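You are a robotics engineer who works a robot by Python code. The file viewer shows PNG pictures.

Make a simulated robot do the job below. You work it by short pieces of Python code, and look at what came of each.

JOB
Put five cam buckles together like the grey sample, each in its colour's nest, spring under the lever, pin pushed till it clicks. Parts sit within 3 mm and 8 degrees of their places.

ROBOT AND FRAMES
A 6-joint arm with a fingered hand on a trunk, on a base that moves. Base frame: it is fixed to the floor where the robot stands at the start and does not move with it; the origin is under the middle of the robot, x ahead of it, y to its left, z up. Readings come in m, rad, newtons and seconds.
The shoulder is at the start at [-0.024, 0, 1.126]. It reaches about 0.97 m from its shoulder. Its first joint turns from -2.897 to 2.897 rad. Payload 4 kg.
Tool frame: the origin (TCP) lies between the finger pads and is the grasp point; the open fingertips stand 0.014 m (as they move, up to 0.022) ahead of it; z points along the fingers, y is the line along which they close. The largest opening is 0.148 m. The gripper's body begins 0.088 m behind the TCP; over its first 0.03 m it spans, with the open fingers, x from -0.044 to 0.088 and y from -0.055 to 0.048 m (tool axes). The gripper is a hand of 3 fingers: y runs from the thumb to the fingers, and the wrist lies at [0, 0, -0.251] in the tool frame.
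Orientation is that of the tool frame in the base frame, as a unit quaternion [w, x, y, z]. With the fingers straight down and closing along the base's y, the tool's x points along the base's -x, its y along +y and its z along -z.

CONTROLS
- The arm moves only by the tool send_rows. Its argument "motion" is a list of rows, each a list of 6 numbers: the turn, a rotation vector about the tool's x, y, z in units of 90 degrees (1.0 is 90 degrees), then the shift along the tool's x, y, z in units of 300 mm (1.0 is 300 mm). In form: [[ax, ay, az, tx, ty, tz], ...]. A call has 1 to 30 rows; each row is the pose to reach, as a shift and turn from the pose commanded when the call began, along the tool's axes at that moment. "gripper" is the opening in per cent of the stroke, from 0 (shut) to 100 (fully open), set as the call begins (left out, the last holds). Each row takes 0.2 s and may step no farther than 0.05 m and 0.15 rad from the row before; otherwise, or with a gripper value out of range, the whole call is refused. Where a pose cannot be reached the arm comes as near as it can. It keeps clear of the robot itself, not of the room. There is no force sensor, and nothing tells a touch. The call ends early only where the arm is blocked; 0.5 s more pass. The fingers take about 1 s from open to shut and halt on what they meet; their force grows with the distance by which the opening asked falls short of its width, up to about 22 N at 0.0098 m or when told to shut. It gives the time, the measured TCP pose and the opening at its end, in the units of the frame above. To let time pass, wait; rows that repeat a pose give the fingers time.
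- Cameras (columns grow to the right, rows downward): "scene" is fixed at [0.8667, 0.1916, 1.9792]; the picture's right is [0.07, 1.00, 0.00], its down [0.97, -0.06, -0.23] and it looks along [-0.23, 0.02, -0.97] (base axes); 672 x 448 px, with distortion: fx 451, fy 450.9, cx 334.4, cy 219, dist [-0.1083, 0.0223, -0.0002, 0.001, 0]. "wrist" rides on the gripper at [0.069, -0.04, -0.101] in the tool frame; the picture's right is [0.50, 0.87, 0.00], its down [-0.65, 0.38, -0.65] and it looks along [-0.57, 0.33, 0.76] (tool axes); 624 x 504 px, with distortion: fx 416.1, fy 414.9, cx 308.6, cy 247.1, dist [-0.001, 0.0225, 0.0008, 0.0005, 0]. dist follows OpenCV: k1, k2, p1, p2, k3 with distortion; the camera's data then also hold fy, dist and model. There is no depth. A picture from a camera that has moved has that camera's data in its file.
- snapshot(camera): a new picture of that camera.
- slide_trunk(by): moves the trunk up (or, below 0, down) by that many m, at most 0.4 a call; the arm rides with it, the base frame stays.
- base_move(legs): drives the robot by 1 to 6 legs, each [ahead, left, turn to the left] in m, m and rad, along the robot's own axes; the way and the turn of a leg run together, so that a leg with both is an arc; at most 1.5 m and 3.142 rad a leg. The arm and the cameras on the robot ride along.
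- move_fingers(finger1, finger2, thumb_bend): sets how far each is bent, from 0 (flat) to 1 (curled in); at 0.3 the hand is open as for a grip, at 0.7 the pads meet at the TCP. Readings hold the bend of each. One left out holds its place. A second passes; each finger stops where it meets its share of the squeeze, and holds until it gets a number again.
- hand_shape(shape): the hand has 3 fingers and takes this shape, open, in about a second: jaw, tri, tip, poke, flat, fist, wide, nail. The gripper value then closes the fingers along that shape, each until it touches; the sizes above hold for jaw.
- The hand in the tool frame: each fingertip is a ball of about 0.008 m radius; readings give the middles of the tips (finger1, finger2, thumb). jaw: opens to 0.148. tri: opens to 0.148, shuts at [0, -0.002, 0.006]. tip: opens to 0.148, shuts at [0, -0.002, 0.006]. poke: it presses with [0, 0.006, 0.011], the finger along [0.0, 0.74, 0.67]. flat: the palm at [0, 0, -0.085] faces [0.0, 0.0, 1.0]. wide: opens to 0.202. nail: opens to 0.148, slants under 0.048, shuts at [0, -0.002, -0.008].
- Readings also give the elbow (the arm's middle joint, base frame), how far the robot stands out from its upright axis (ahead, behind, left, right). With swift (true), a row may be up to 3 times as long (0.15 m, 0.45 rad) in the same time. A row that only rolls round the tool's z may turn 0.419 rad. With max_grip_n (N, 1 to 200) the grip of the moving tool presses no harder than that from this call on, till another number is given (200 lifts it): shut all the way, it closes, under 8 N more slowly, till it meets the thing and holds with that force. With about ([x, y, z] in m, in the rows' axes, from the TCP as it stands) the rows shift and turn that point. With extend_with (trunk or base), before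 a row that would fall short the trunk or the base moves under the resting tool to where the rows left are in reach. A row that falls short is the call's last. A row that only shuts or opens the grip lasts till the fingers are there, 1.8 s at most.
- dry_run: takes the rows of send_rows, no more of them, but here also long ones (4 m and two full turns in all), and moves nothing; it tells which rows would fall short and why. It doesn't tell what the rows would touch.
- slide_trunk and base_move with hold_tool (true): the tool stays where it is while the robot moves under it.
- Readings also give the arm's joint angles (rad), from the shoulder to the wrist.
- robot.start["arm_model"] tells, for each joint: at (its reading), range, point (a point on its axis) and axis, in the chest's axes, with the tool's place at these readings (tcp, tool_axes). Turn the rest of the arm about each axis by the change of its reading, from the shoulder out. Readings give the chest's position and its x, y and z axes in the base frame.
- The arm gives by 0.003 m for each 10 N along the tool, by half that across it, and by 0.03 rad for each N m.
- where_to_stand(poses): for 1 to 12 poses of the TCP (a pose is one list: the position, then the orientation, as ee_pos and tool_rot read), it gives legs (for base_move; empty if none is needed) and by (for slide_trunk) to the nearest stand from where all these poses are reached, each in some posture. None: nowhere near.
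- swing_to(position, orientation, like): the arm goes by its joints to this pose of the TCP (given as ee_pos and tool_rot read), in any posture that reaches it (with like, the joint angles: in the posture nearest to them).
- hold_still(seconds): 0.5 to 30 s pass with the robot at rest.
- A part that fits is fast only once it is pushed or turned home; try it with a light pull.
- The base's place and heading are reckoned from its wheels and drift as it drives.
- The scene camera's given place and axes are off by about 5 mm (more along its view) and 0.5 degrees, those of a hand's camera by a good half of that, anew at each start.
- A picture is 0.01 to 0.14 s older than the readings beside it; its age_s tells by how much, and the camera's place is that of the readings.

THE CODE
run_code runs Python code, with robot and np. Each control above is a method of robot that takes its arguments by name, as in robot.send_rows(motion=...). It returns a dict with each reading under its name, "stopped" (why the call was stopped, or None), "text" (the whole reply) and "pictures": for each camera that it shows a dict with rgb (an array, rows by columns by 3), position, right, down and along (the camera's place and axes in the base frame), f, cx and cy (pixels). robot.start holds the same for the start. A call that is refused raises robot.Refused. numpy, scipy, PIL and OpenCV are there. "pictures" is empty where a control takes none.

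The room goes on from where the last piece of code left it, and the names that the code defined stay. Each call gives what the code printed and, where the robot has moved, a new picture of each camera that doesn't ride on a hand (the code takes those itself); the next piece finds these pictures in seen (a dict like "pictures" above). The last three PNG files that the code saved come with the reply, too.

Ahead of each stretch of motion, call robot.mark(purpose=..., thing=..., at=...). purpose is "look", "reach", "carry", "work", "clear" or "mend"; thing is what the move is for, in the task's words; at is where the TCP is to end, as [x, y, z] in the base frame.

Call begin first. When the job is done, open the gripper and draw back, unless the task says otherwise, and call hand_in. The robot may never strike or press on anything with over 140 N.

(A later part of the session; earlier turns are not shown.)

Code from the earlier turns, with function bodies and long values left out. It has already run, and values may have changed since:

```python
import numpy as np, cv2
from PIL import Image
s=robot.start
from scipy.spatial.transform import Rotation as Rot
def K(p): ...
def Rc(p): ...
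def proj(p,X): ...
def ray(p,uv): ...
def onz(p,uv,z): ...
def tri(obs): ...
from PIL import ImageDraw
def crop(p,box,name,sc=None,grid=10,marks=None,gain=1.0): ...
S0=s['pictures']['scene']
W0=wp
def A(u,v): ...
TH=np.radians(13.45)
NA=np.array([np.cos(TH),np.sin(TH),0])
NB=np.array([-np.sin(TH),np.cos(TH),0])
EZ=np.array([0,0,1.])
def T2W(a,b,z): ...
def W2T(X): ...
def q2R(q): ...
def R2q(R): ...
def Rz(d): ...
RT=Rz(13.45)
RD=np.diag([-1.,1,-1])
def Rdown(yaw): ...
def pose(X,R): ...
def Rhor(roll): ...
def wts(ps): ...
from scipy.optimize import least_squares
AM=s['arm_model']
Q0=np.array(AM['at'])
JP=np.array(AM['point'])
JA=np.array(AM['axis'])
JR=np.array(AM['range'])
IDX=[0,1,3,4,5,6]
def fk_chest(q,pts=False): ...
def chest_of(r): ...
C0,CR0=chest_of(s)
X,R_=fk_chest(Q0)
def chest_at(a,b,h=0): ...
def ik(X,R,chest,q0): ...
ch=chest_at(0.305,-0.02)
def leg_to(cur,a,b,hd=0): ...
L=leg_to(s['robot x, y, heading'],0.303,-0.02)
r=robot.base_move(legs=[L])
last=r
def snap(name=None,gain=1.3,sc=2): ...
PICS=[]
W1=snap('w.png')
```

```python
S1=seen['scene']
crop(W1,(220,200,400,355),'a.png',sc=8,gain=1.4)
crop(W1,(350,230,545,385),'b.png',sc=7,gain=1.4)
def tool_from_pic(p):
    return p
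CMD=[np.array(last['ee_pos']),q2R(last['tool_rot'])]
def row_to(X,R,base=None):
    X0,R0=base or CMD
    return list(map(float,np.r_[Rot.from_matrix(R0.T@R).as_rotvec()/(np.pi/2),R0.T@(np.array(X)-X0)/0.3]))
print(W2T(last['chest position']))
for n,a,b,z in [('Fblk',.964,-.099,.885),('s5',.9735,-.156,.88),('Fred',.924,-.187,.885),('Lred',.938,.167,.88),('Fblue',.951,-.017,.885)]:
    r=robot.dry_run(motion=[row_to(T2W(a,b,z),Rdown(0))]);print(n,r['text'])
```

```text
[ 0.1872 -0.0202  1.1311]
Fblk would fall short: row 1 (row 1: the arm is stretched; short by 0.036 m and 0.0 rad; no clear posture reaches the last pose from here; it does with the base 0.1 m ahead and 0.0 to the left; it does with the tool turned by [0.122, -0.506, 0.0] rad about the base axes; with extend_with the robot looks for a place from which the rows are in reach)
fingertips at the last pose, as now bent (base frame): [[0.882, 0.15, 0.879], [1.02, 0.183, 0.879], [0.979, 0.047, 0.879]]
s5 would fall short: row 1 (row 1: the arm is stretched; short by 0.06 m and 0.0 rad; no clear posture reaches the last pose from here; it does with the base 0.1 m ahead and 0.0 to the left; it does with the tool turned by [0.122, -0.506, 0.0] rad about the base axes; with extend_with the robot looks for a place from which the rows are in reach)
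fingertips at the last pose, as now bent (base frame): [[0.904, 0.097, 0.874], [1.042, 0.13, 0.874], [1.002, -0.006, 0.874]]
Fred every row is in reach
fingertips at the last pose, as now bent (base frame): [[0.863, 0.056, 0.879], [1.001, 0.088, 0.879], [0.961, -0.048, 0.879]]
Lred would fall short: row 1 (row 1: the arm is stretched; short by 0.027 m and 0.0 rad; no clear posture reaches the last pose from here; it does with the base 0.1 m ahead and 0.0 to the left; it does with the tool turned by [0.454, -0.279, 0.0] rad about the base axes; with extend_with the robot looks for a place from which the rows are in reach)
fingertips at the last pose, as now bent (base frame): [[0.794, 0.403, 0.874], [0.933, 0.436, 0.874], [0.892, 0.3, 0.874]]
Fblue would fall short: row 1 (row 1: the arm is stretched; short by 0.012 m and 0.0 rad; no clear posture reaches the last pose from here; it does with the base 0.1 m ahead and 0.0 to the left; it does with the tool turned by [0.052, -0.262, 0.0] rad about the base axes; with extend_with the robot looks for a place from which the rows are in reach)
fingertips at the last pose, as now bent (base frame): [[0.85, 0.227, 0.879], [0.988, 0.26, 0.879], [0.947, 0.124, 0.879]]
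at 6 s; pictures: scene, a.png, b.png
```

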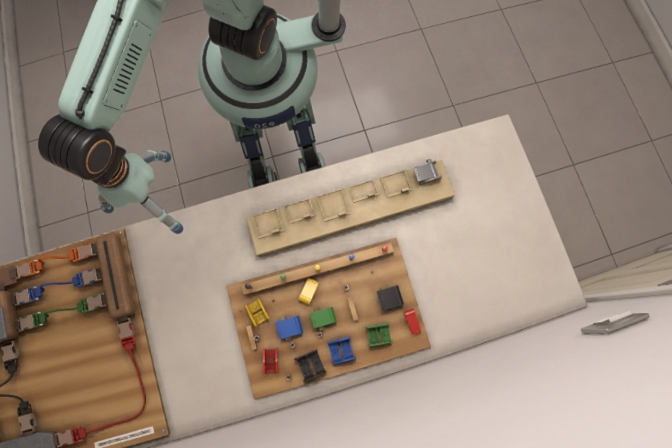

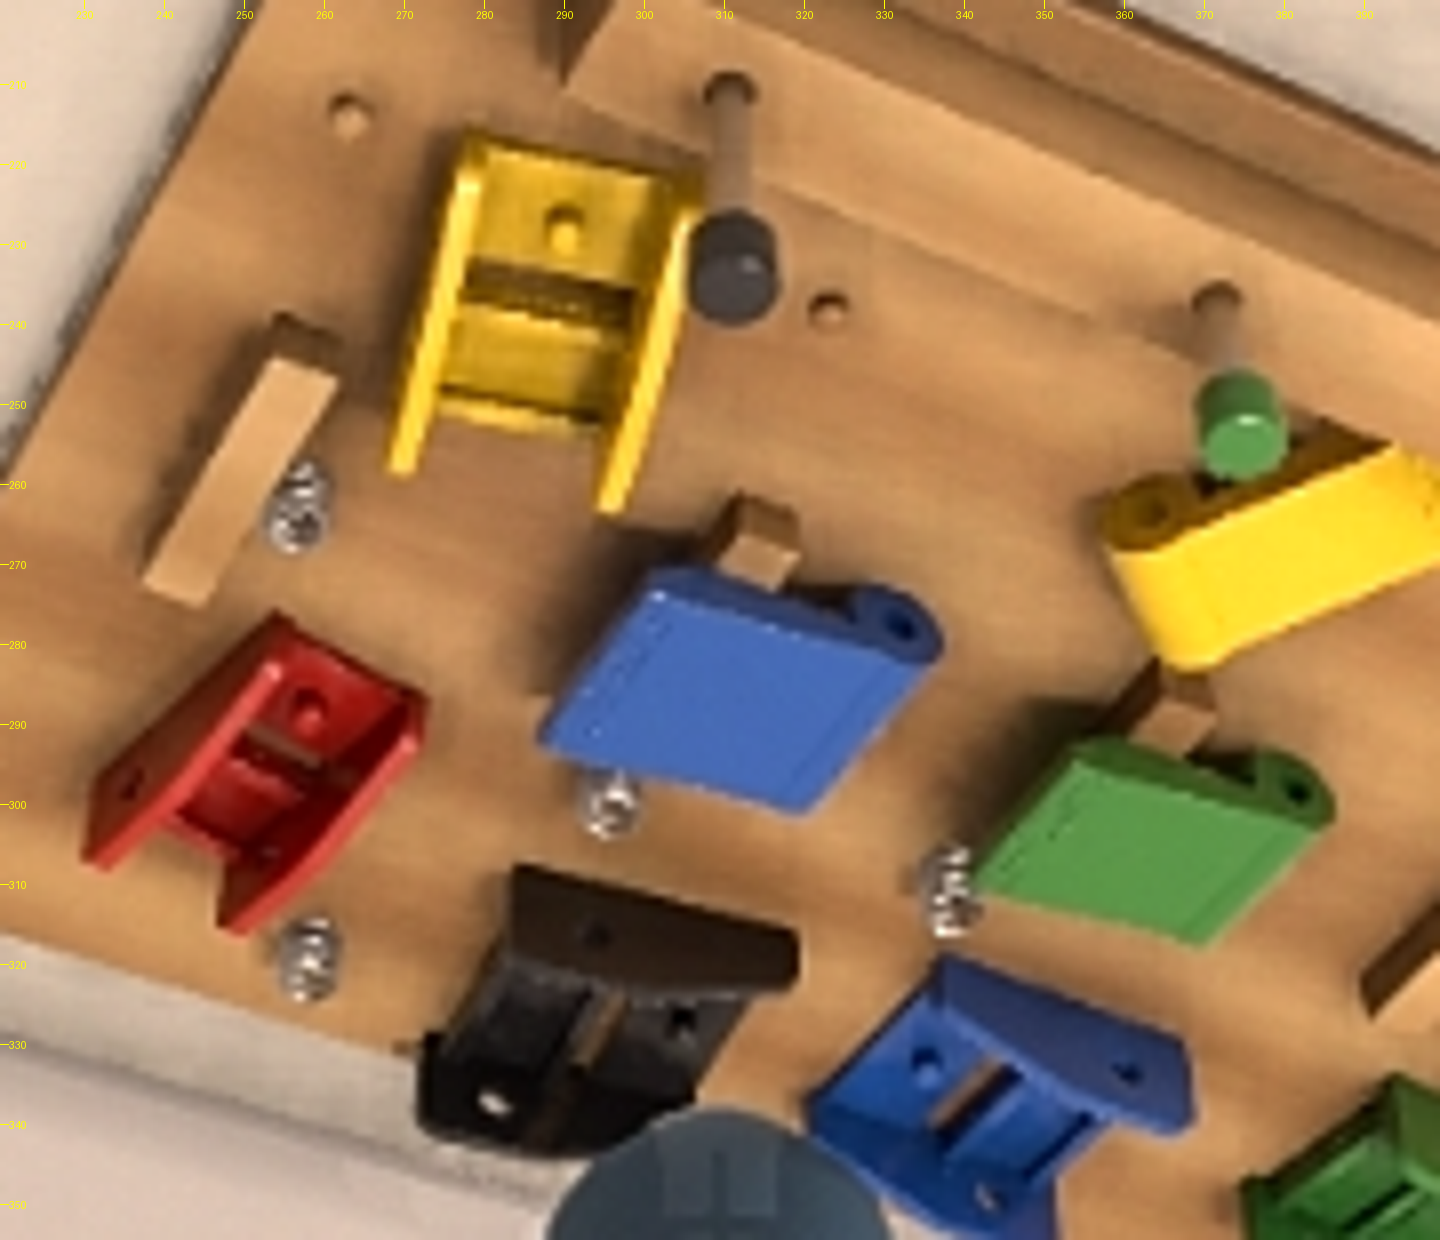

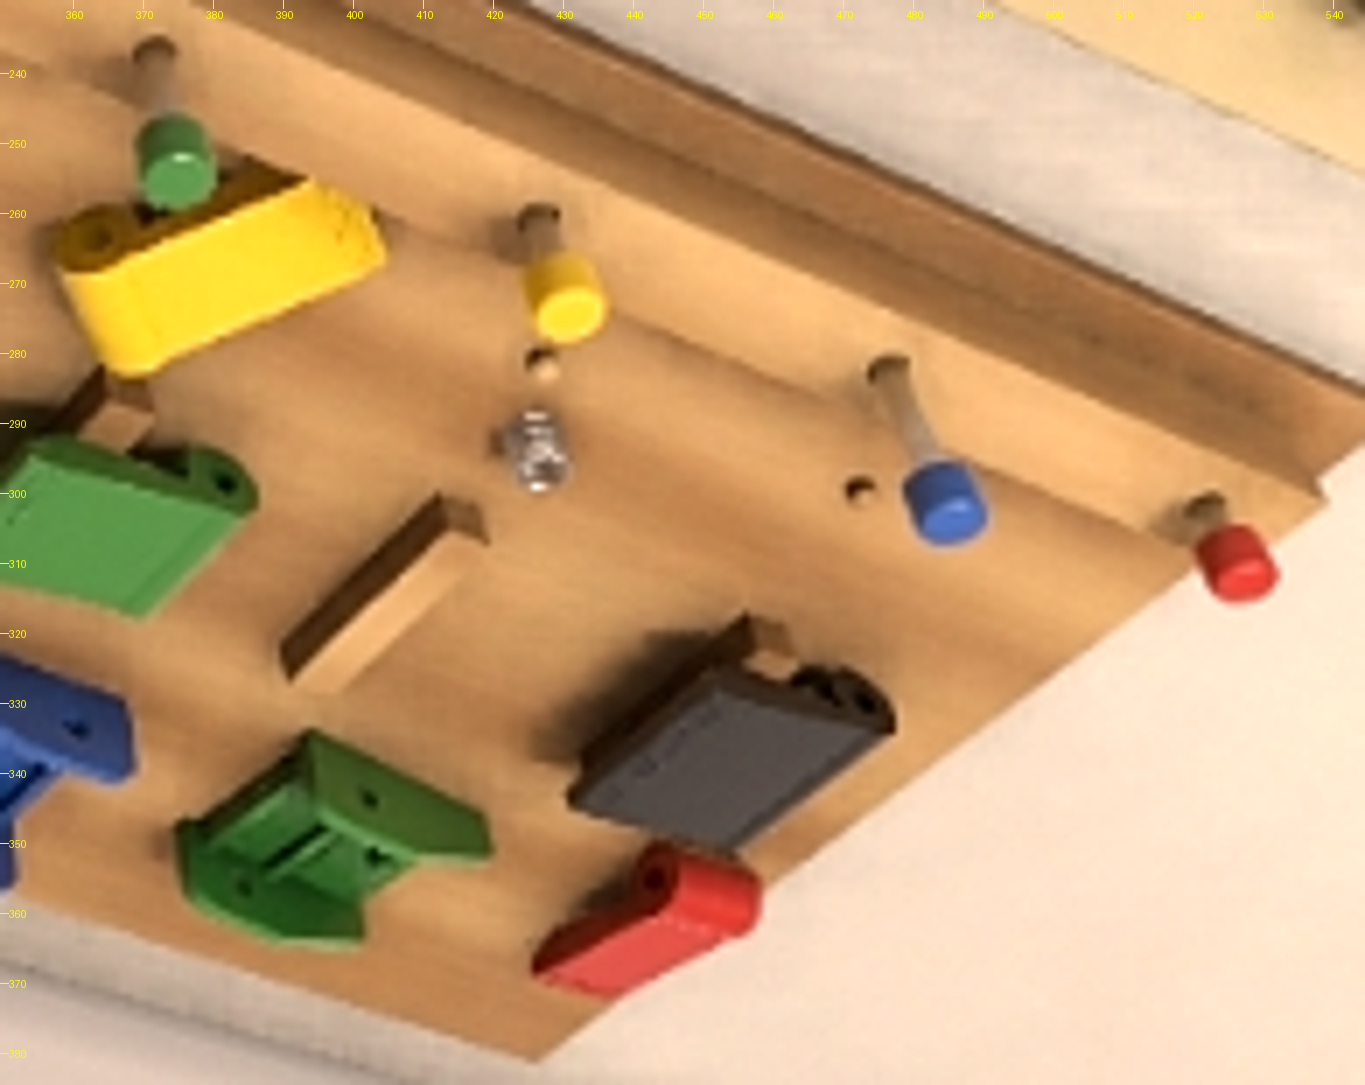

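```python
from scipy.spatial.transform import Slerp
RCT=Rc(W0)@RD          # rows: camera axes in tool frame
PCT=RD.T@(W0['position']-np.array(s['ee_pos']))
def tool_of(p):
    Rt=Rc(p).T@RCT; return p['position']-Rt@PCT,Rt
print(RCT,PCT,tool_of(W1),last['ee_pos'],q2R(last['tool_rot']))
CMD=[np.array(last['ee_pos']),tool_of(W1)[1]]
def ang(Ra,Rb): return np.linalg.norm(Rot.from_matrix(Ra.T@Rb).as_rotvec())
def plan(wps,start=None,w=0.13,sm=1.0):
    X0,R0=start or CMD
    Xs=[X0];Rs=[R0];ts=[0.]
    for wp_ in wps:
        X,R=wp_[0],wp_[1];v=wp_[2] if len(wp_)>2 else 0.04
        dt=max(np.linalg.norm(X-Xs[-1])/v,ang(Rs[-1],R)/w,1e-3)
        Xs.append(np.array(X,float));Rs.append(R);ts.append(ts[-1]+dt)
    ts=np.array(ts);Xs=np.array(Xs);sl=Slerp(ts,Rot.from_matrix(np.array(Rs)))
    if ts[-1]<1.5: sm=0
    T=ts[-1]+2*sm;n=max(1,int(np.ceil(T-0.15)));out=[]
    for k in range(1,n+1):
        t=np.clip(k*T/n-sm+np.linspace(-sm,sm,9),0,ts[-1])
        X=np.array([np.interp(t,ts,Xs[:,i]).mean() for i in range(3)])
        out.append((X,sl(t).mean().as_matrix()))
    out[-1]=(Xs[-1],Rs[-1])
    return out
def dry(wps,**kw):
    P=plan(wps,**kw); 
    if len(P)>30: P=[P[i] for i in np.linspace(0,len(P)-1,30).astype(int)]
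    r=robot.dry_run(motion=[row_to(X,R) for X,R in P]);print(len(P),r['text']);return r
LOG=[]
def state(r=None):
    r=r or last
    e=np.array(r['ee_pos'])-CMD[0]
    print('t',r['time'],'T',W2T(r['ee_pos']),'err mm',(W2T(e)*1000).round(1),'rot err',round(ang(q2R(r['tool_rot']),CMD[1]),4),'gap',r['finger_gap'],'bend',r['bend'],'q',r['joint angles'],'stop',r['stopped'])
def send(P,**kw):
    global last,CMD
    while P:
        ch_,P=P[:30],P[30:]
        r=robot.send_rows(motion=[row_to(X,R) for X,R in ch_],**kw);last=r;LOG.append(r)
        if r['stopped']:
            print('STOPPED',r['text']);CMD=[np.array(r['ee_pos']),q2R(r['tool_rot'])];return r
        CMD=[ch_[-1][0].copy(),ch_[-1][1].copy()]
    state();return r
def go(wps,w=0.13,sm=1.0,**kw): return send(plan(wps,w=w,sm=sm),**kw)
def mark(pu,th,X): robot.mark(purpose=pu,thing=th,at=[round(float(v),4) for v in X])
def look_pose(tgt,dist,az,el,roll=0):
    # table-frame azimuth / elevation (deg below horizon) of the view; tool stays as upright as may be
    R=Rdown(az-30);h=RT@np.array([np.cos(np.radians(az)),np.sin(np.radians(az)),0])
    R=Rot.from_rotvec(np.cross(h,EZ)*np.radians(49.06-el)).as_matrix()@R
    al=R@RCT[2];C=tgt-al*dist
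    return C-R@PCT,R
SAMP=T2W(0.603,0.316,0.905)
v1=look_pose(T2W(0.63,0.0,0.885),0.30,20,55)
v2=look_pose(SAMP,0.22,62,30)
v3=look_pose(SAMP,0.22,10,38)
for v in (v1,v2,v3): print(W2T(v[0]),W2T(v[0]+v[1]@PCT))
dry([v1,v2,v3])
```

```text
[[ 0.5002  0.8659  0.    ]
 [-0.6541  0.3778 -0.6553]
 [-0.5674  0.3277  0.7554]] [ 0.0686 -0.0403 -0.1019] (array([ 0.6115, -0.141 ,  1.1783]), array([[-0.9819, -0.1895, -0.0025],
       [-0.1895,  0.9819,  0.0013],
       [ 0.0022,  0.0018, -1.    ]])) [0.614, -0.1398, 1.1782] [[-0.9819 -0.1892 -0.002 ]
 [-0.1892  0.9819 -0.0002]
 [ 0.002   0.0002 -1.    ]]
[ 0.5326 -0.0349  1.0212] [ 0.4683 -0.0589  1.1307]
[0.564  0.2438 0.9447] [0.5136 0.1478 1.015 ]
[0.5283 0.3034 0.9557] [0.4323 0.2859 1.0404]
24 every row is in reach
fingertips at the last pose, as now bent (base frame): [[0.379, 0.466, 0.94], [0.518, 0.449, 0.964], [0.435, 0.336, 0.94]]
at 6 s; pictures: scene
```

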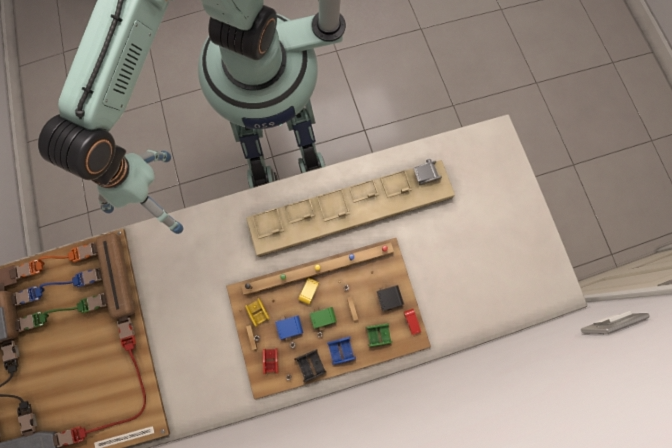

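```python
v2=look_pose(SAMP,0.23,58,31)
v1=look_pose(T2W(0.66,-0.02,0.885),0.31,40,52)
mark('look','grey sample',v2[0])
go([v1]);W2=snap('a.png');print(tool_of(W2)[0]-np.array(last['ee_pos']))
go([v2]);W3=snap('b.png');print(tool_of(W3)[0]-np.array(last['ee_pos']))
print(robot.snapshot(camera='wrist')['text'])
u=proj(W3,SAMP)[0];crop(W3,(u[0]-90,u[1]-80,u[0]+90,u[1]+80),'c.png',gain=1.6)
```

```text
t 8.3 T [ 0.5676 -0.0964  1.0221] err mm [-2.7 -1.8 -1.3] rot err 0.0023 gap 0.1478 bend [0.3, 0.3, 0.3] q [0.145, 0.024, 0.0, 2.201, -0.031, 0.817, -1.911] stop None
[-0.0004  0.0008  0.0007]
t 10.9 T [0.5531 0.2401 0.9489] err mm [-1.7  0.1 -2.3] rot err 0.0049 gap 0.1478 bend [0.3, 0.3, 0.3] q [-0.649, 0.209, 0.0, 2.316, 0.194, 0.23, -1.651] stop None
[-0.     -0.0005  0.0011]
taken
at 11 s; pictures: scene, a.png, b.png, c.png
```

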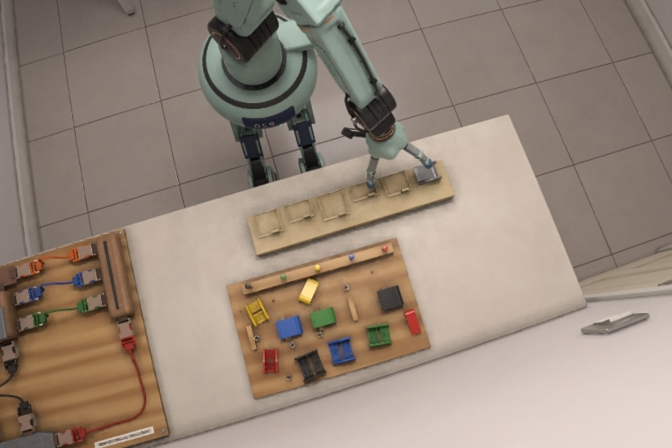

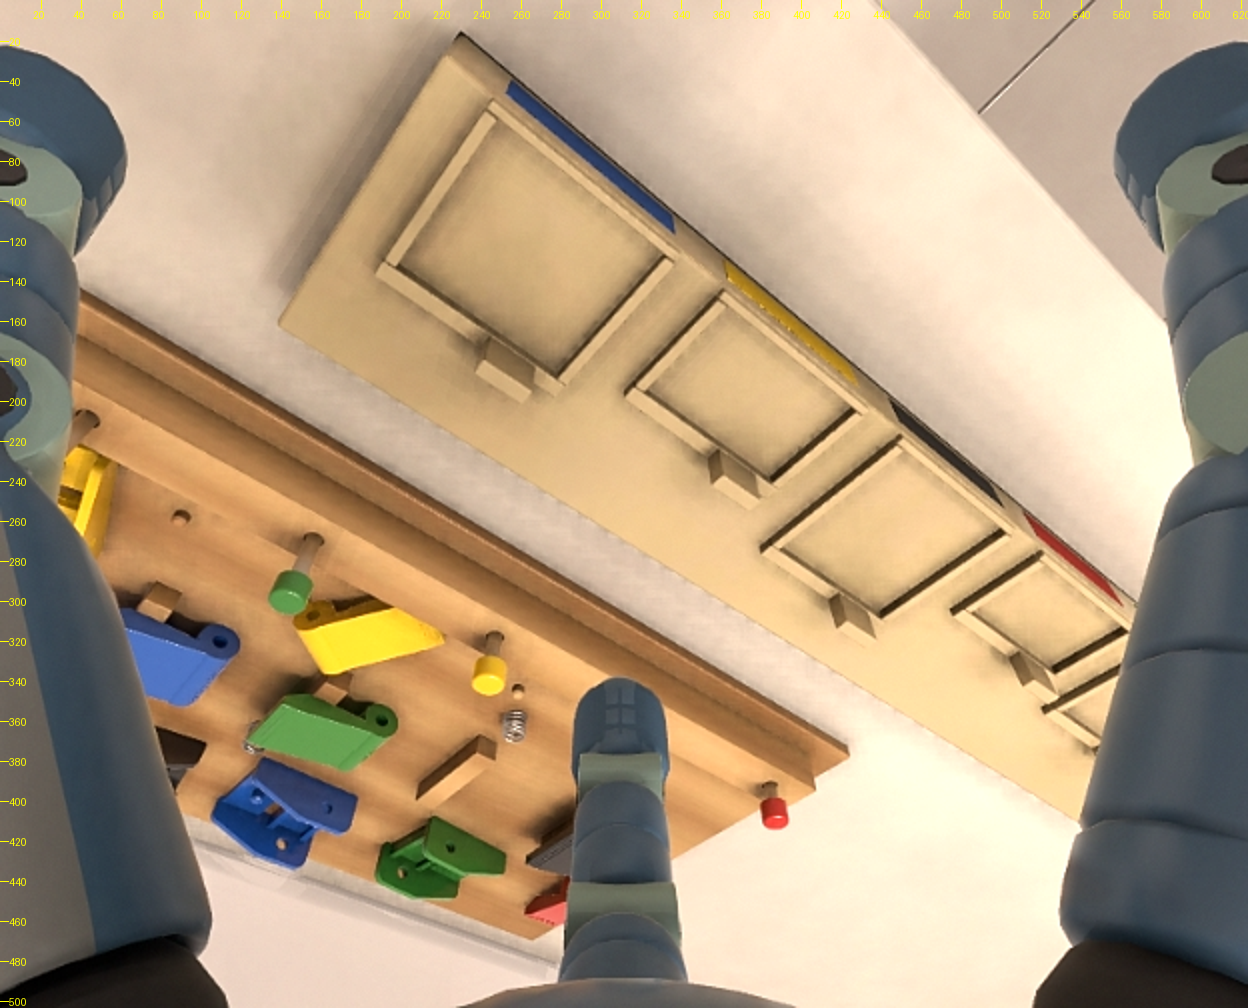

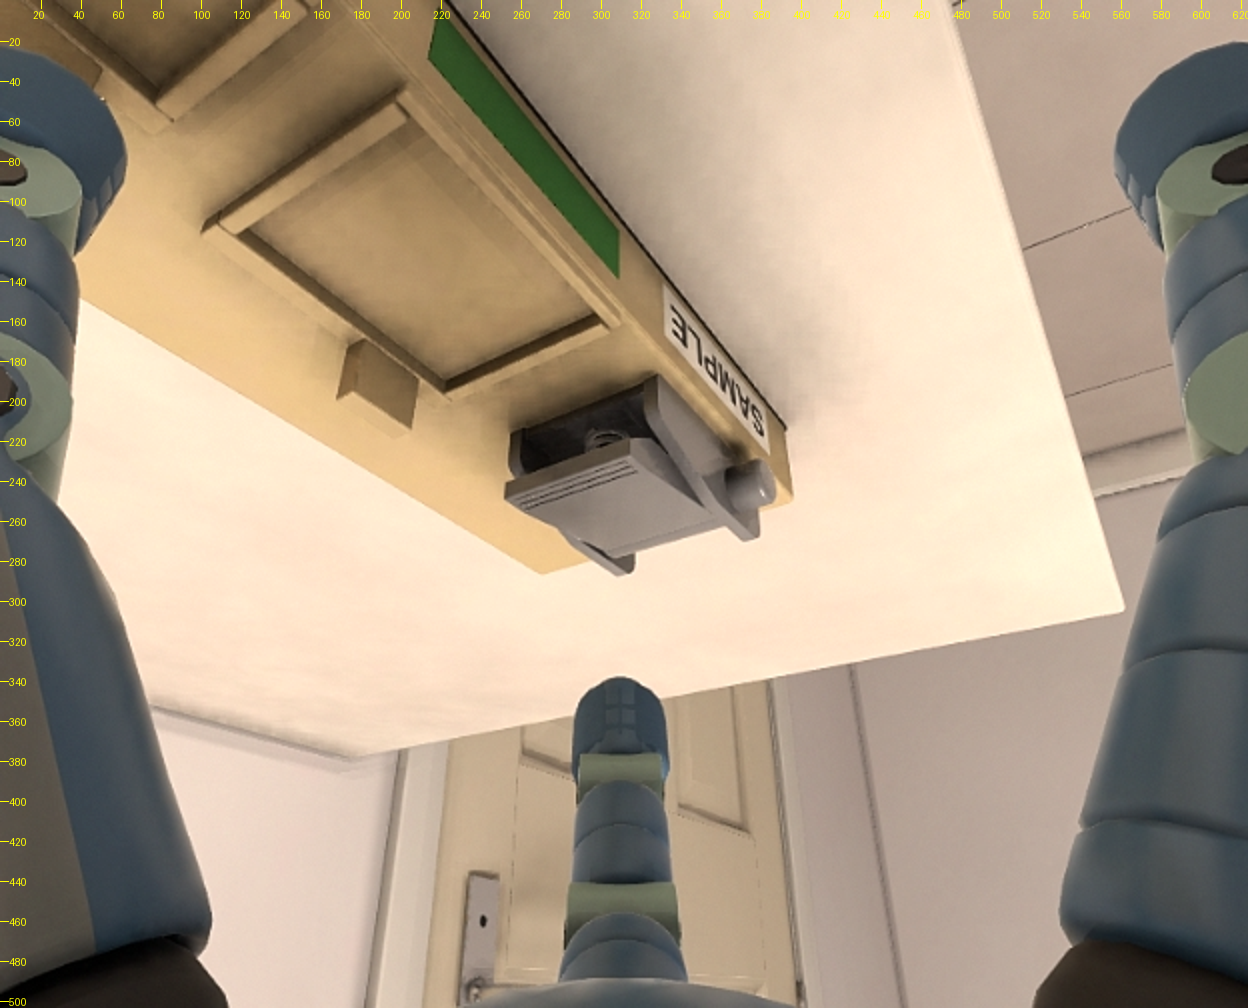

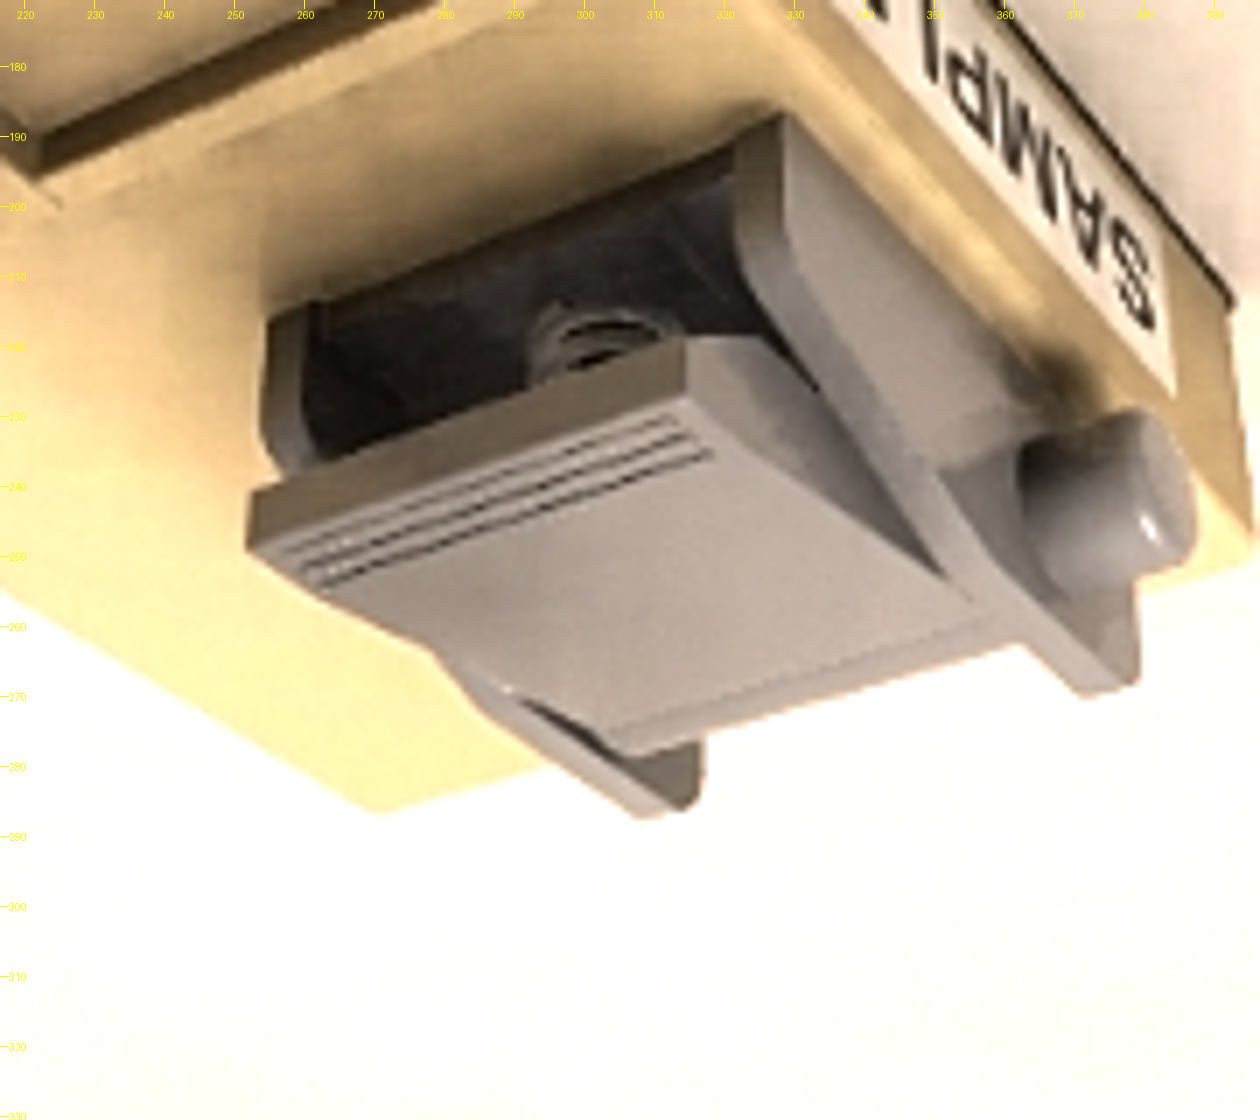

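```python
for i in range(3):
    rr=robot.snapshot(camera='wrist');p=rr['pictures']['wrist']
    print(rr['taken'],p['position'],p['along'],p['right'],p['age_s'],W2T(tool_of(p)[0]))
print(W3['position'],W3['along'],W3['age_s'],W2T(tool_of(W3)[0]),W2T(last['ee_pos']),W2T(CMD[0]))
print(np.abs(p['rgb'].astype(int)-W3['rgb']).mean())
print(last['text'])
W3b=p
```

```text
[0.448  0.2605 1.0228] [ 0.2768  0.8081 -0.5199] [-0.9468  0.3217 -0.004 ] 0.034 [0.553  0.2397 0.95  ]
 [0.448  0.2605 1.0228] [ 0.2768  0.8081 -0.5199] [-0.9468  0.3217 -0.004 ] 0.034 [0.553  0.2397 0.95  ]
 [0.448  0.2605 1.0228] [ 0.2768  0.8081 -0.5199] [-0.9468  0.3217 -0.004 ] 0.034 [0.553  0.2397 0.95  ]
[0.448  0.2605 1.0228] [ 0.2768  0.8081 -0.5199] 0.034 [0.553  0.2397 0.95  ] [0.5531 0.2401 0.9489] [0.5549 0.2401 0.9512]
8.39196047008547
time: 10.9
ee_pos: [0.4821, 0.3622, 0.9489]
tool_rot: [0.098, -0.348, 0.924, 0.12]
finger_gap: 0.1478
shape: jaw
bend: [0.3, 0.3, 0.3]
fingertips: [[0.071, 0.0412, 0.0054], [-0.0704, 0.0405, 0.0062], [-0.0004, -0.0823, 0.0063]]
joint angles: [-0.649, 0.209, 0.0, 2.316, 0.194, 0.23, -1.651]
elbow: [0.3404, 0.1209, 1.4707]
joints allow a turn about the tool's z of: [4.712, -1.396]
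trunk travel left (down, up): [-0.276, 0.041]
robot x, y, heading: [0.2376, 0.0338, 0.193]
stands out: [0.356, 0.277, 0.358, 0.26]
chest position: [0.1868, 0.0239, 1.1311]
chest axes: [[0.9735, 0.1872, -0.1313], [-0.1888, 0.982, 0.0], [0.1289, 0.0248, 0.9913]]
at 11 s; pictures: none, as the robot has not moved
```

```python
PCT=np.array([0.0689,-0.0398,-0.1010])
def snap(name=None,gain=1.2,sc=2,n=6):
    ps=[robot.snapshot(camera='wrist')['pictures']['wrist'] for i in range(n)]
    p=dict(ps[-1]); same=[q for q in ps if np.allclose(q['position'],p['position'],atol=1e-5)]
    p['rgb']=np.mean([q['rgb'].astype(np.float32) for q in same],0)
    p['nom']={k:np.array(p[k]) for k in('position','right','down','along')}
    p['ee']=np.array(last['ee_pos']);p['tips']=np.array(last['fingertips']);p['base']=tuple(last['robot x, y, heading'])
    p['X'],p['R']=tool_of(p); p['id']=len(PICS)
    PICS.append(p)
    if 'apply_cal' in globals(): apply_cal(p)
    if name: crop(p,(0,0,624,504),name,sc=sc,grid=20,gain=gain)
    print('pic',p['id'],len(same),'tool',W2T(p['X']))
    return p
for p in (W0,W1,W2,W3):
    p['nom']={k:np.array(p[k]) for k in('position','right','down','along')};p['X'],p['R']=tool_of(p)
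W3=snap()
crop(W2,(170,10,350,210),'a.png',sc=7,gain=1.1)
crop(W1,(360,75,520,195),'b.png',sc=9,gain=1.1)
crop(W3,(90,30,330,230),'c.png',sc=6,gain=1.3)
```

```text
pic 3 6 tool [0.5533 0.2391 0.9508]
at 11 s; pictures: a.png, b.png, c.png
```

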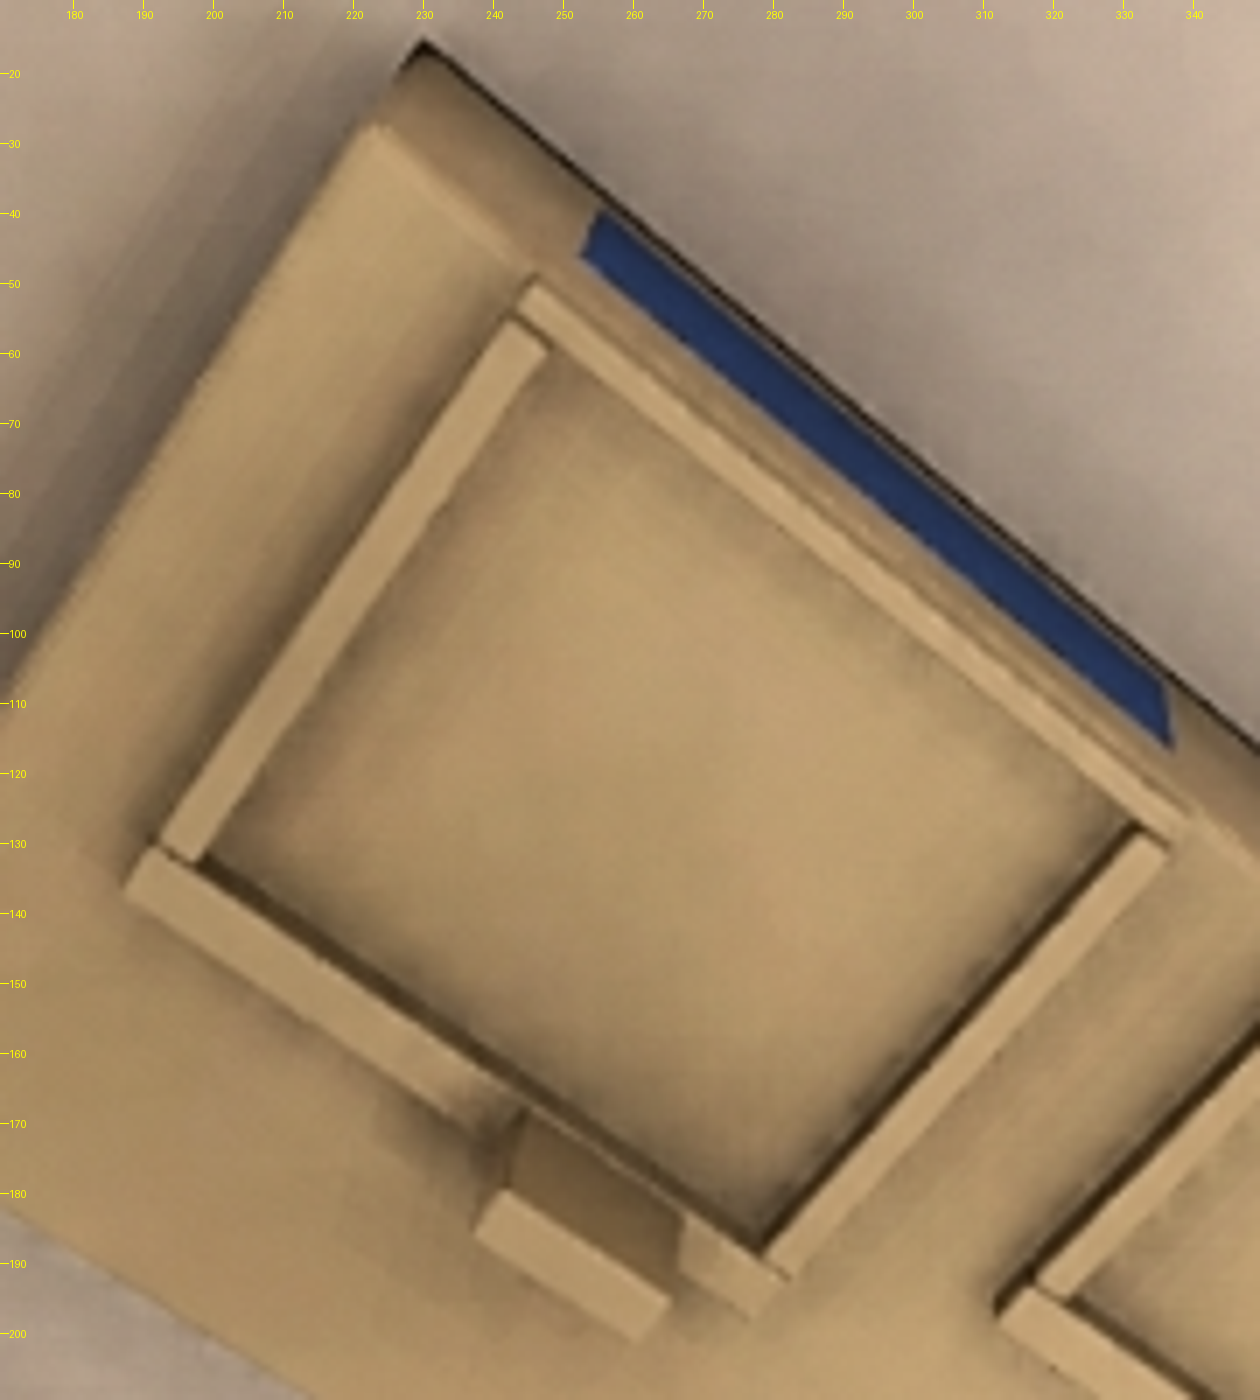

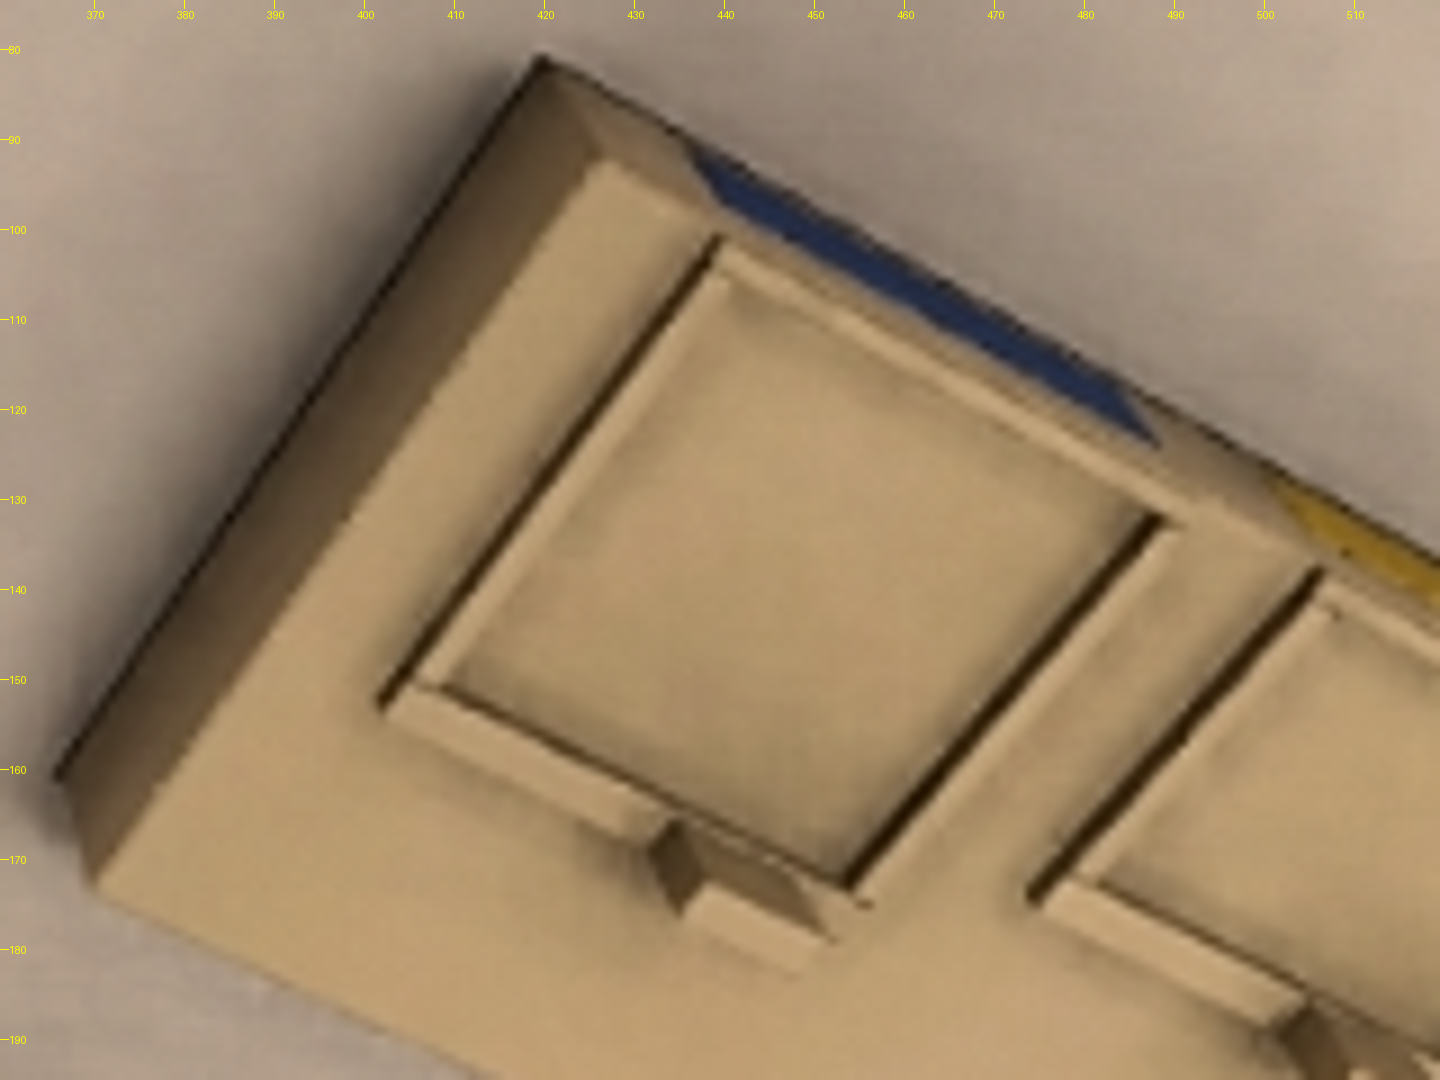

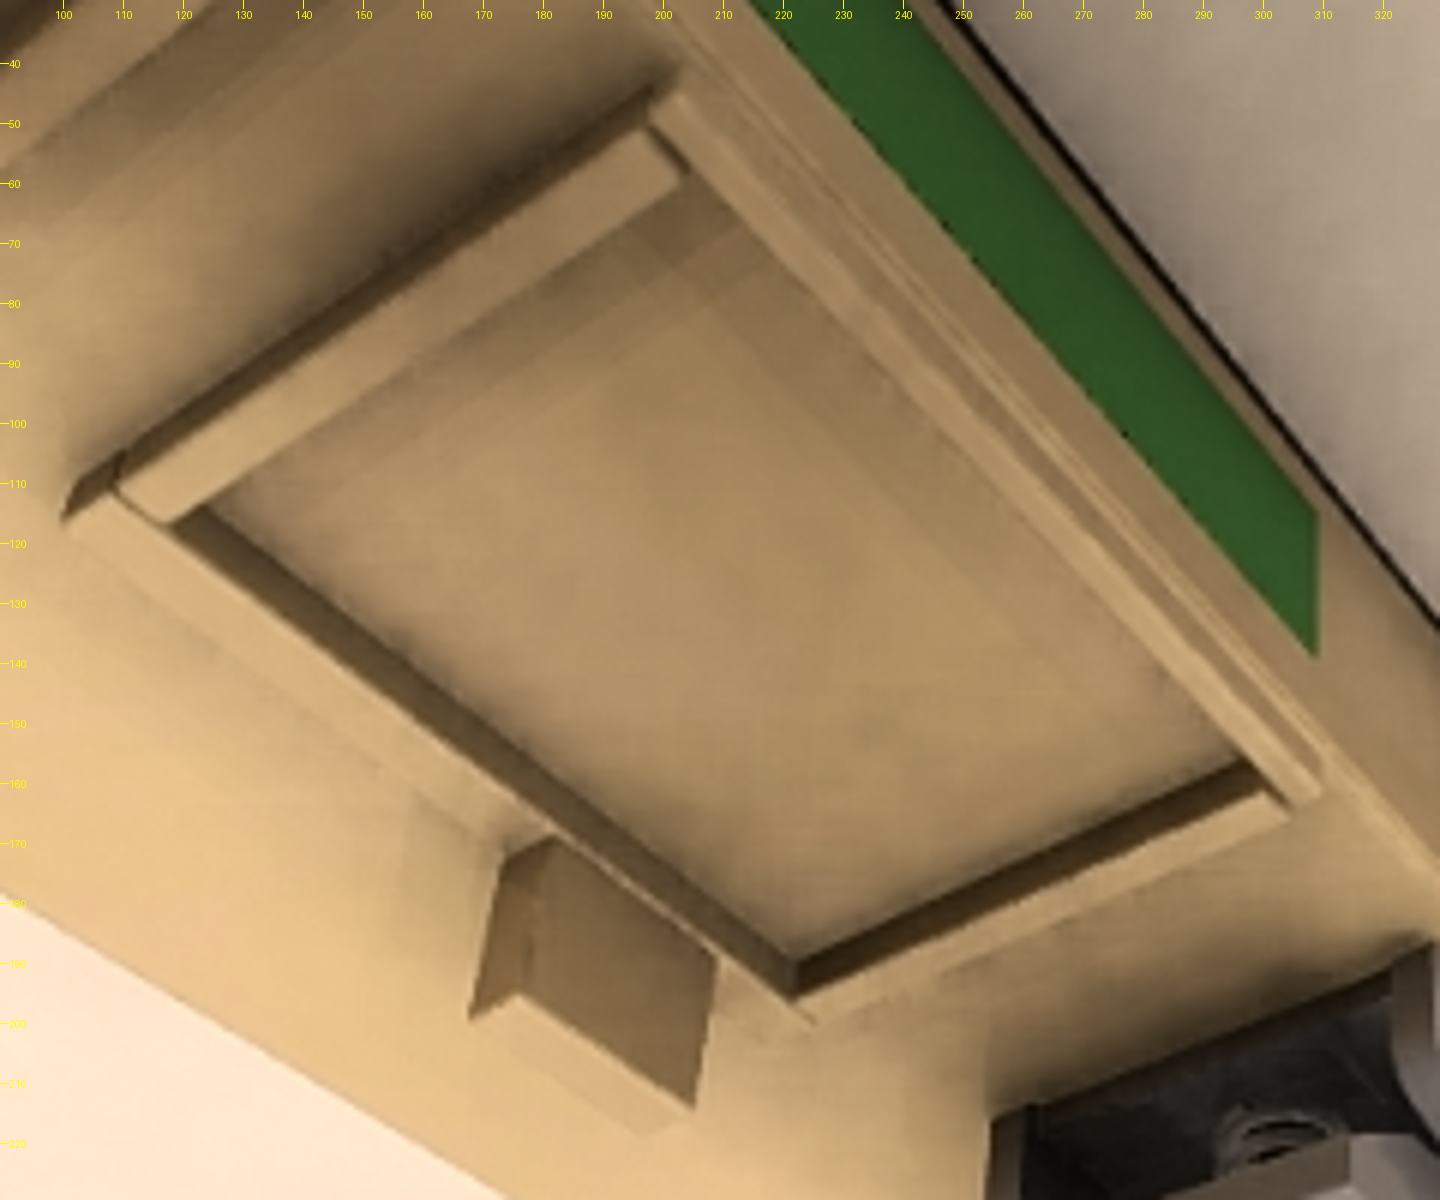

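```python
def px(o,sc): return lambda X,Y:(o[0]+X/sc-0.5,o[1]+Y/sc-0.5)
a_=px((170,10),7);b_=px((360,75),9);c_=px((90,30),6)
pairs={'strip bottom':(a_(424,38),b_(541,55)),'strip top':(a_(372,124),b_(607,158)),
'label TL':(a_(580,257),b_(718,203)),'label TR':(a_(1174,752),b_(1163,448)),
'bs1':(a_(508,1192),b_(708,882)),'bs2':(a_(670,1302),b_(833,942)),'bs4':(a_(473,1232),b_(682,918)),
'far outer left':(a_(122,888),b_(385,713)),'inner FL top':(a_(197,863),b_(440,686)),'inner FR top':(a_(765,1253),b_(852,892)),'inner NR top':(a_(1140,828),b_(1163,520)),'inner NL top':(a_(548,352),b_(730,287))}
for k,(u2,u1) in pairs.items():
    X,e=tri([(W2,u2),(W1,u1)]);print(k,W2T(X),e)
for z in (0.880,0.883):
  print(z,[W2T(onz(W3,c_(*q),z)) for q in [(683,178),(172,523),(795,1000),(1262,790),(793,960),(1245,757)]])
```

```text
strip bottom [ 0.5698 -0.1517  0.8615] [array([ 0.8, -1.6]), array([-0.5,  0.9])]
strip top [ 0.57   -0.1507  0.8912] [array([ 1.1, -2.3]), array([-0.6,  1.3])]
label TL [ 0.5698 -0.1336  0.8827] [array([ 0.9, -1.7]), array([-0.5,  1. ])]
label TR [ 0.5689 -0.0721  0.8837] [array([ 1. , -1.8]), array([-0.6,  1.2])]
bs1 [ 0.6256 -0.0982  0.9125] [array([ 0.4, -1.7]), array([-0.1,  1. ])]
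bs2 [ 0.6242 -0.0823  0.9153] [array([ 0.3, -1.5]), array([-0.1,  0.9])]
bs4 [ 0.6301 -0.0985  0.9137] [array([ 0.3, -1.5]), array([-0.1,  0.9])]
far outer left [ 0.6306 -0.1357  0.8971] [array([ 0.4, -1.8]), array([-0.2,  1. ])]
inner FL top [ 0.6252 -0.132   0.8964] [array([ 0.4, -1.6]), array([-0.2,  0.9])]
inner FR top [ 0.6241 -0.0735  0.8975] [array([ 0.3, -1.2]), array([-0.1,  0.8])]
inner NR top [ 0.5728 -0.0733  0.8954] [array([ 0.9, -1.7]), array([-0.5,  1. ])]
inner NL top [ 0.574  -0.1321  0.8945] [array([ 0.8, -1.7]), array([-0.4,  1. ])]
0.88 [array([0.5825, 0.2101, 0.88  ]), array([0.6339, 0.2107, 0.88  ]), array([0.6335, 0.2765, 0.88  ]), array([0.582, 0.276, 0.88 ]), array([0.6297, 0.272 , 0.88  ]), array([0.5811, 0.272 , 0.88  ])]
0.883 [array([0.5807, 0.2088, 0.883 ]), array([0.631 , 0.2094, 0.883 ]), array([0.6306, 0.2738, 0.883 ]), array([0.5802, 0.2733, 0.883 ]), array([0.6269, 0.2694, 0.883 ]), array([0.5793, 0.2694, 0.883 ])]
at 11 s; pictures: none, as the robot has not moved
```

```python
robot_xyh=last['robot x, y, heading']
print(W2T(robot_xyh[:2]+[0]))
for a in (0.88,0.9,0.92,0.94,0.96,0.98,1.0):
    for b in (-0.156,0.0):
        print(a,b,wts([pose(T2W(a,b,0.885),Rdown(-60))]))
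```

```text
[ 0.2389 -0.0224  0.    ]
0.88 -0.156 ([], 0.0, array([ 0.2389, -0.0224]), np.float64(-2.4))
0.88 0.0 ([], 0.0, array([ 0.2389, -0.0224]), np.float64(-2.4))
0.9 -0.156 ([[0.0, -0.3, 0.0], [0.0, 0.0, -1.571]], 0.0, array([ 0.2264, -0.3221]), np.float64(-92.4))
0.9 0.0 ([], 0.0, array([ 0.2389, -0.0224]), np.float64(-2.4))
0.92 -0.156 None
0.92 0.0 None
0.94 -0.156 None
0.94 0.0 None
0.96 -0.156 None
0.96 0.0 None
0.98 -0.156 None
0.98 0.0 None
1.0 -0.156 None
1.0 0.0 None
at 11 s; pictures: scene
```

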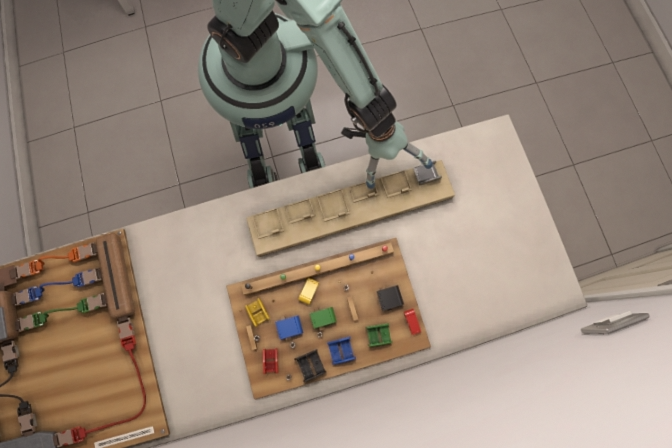

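```python
def rect(p,O,U,V,ur,vr,name=None,res=0.0001,gain=1.3,step=0.005,gamma=1.0,lines=True):
    # picture laid onto the plane O+u*U+v*V ; u to the right, v upward
    us=np.arange(ur[0],ur[1],res);vs=np.arange(vr[1],vr[0],-res)
    uu,vv=np.meshgrid(us,vs);X=O+uu[...,None]*U+vv[...,None]*V
    uv=projf(p,X.reshape(-1,3)).reshape(len(vs),len(us),2).astype(np.float32)
    im=cv2.remap(p['rgb'].astype(np.float32),uv[...,0],uv[...,1],cv2.INTER_CUBIC)
    im=np.clip(255*(np.clip(im*gain,0,255)/255)**gamma,0,255).astype(np.uint8)
    I=Image.fromarray(im);d=ImageDraw.Draw(I,'RGBA')
    for u in np.arange(np.ceil(ur[0]/step)*step,ur[1],step):
        x=(u-ur[0])/res;d.line([x,0,x,im.shape[0] if lines else 8],fill=(0,255,255,70));d.text((x+2,2),'%.0f'%(u*1000),fill=(255,0,255))
    for v in np.arange(np.ceil(vr[0]/step)*step,vr[1],step):
        y=(vr[1]-v)/res;d.line([0,y,im.shape[1] if lines else 8,y],fill=(0,255,255,70));d.text((2,y+1),'%.0f'%(v*1000),fill=(255,0,255))
    if name: I.save(name)
    return I
def projf(p,X):
    Xc=(np.atleast_2d(X)-p['position'])@Rc(p).T
    x=Xc[:,0]/Xc[:,2];y=Xc[:,1]/Xc[:,2];k1,k2,p1,p2,k3=p['dist'];r2=x*x+y*y;g=1+k1*r2+k2*r2*r2+k3*r2**3
    return np.c_[p['f']*(x*g+2*p1*x*y+p2*(r2+2*x*x))+p['cx'],p['fy']*(y*g+p1*(r2+2*y*y)+2*p2*x*y)+p['cy']]
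def onplane(p,uv,O,n):
    d=ray(p,uv);return p['position']+d*((O-p['position'])@n)/(d@n)
q_=px((217,170),7)
c0=onz(W3,q_(783,113),0.892);print(W2T(c0),W2T(onz(W3,q_(268,322),0.892)),W2T(onz(W3,q_(735,143),0.892)))
rect(W3,c0,NB,EZ,(-0.015,0.07),(-0.01,0.04),'a.png',res=0.00007,gain=1.7)
rect(W3,c0,NA,EZ,(-0.015,0.06),(-0.01,0.04),'b.png',res=0.00007,gain=1.7,gamma=0.7)
crop(W2,(95,365,265,455),'c.png',sc=8,gain=1.5)
```

```text
[0.5724 0.287  0.892 ] [0.6184 0.2877 0.892 ] [0.5769 0.288  0.892 ]
at 11 s; pictures: a.png, b.png, c.png
```

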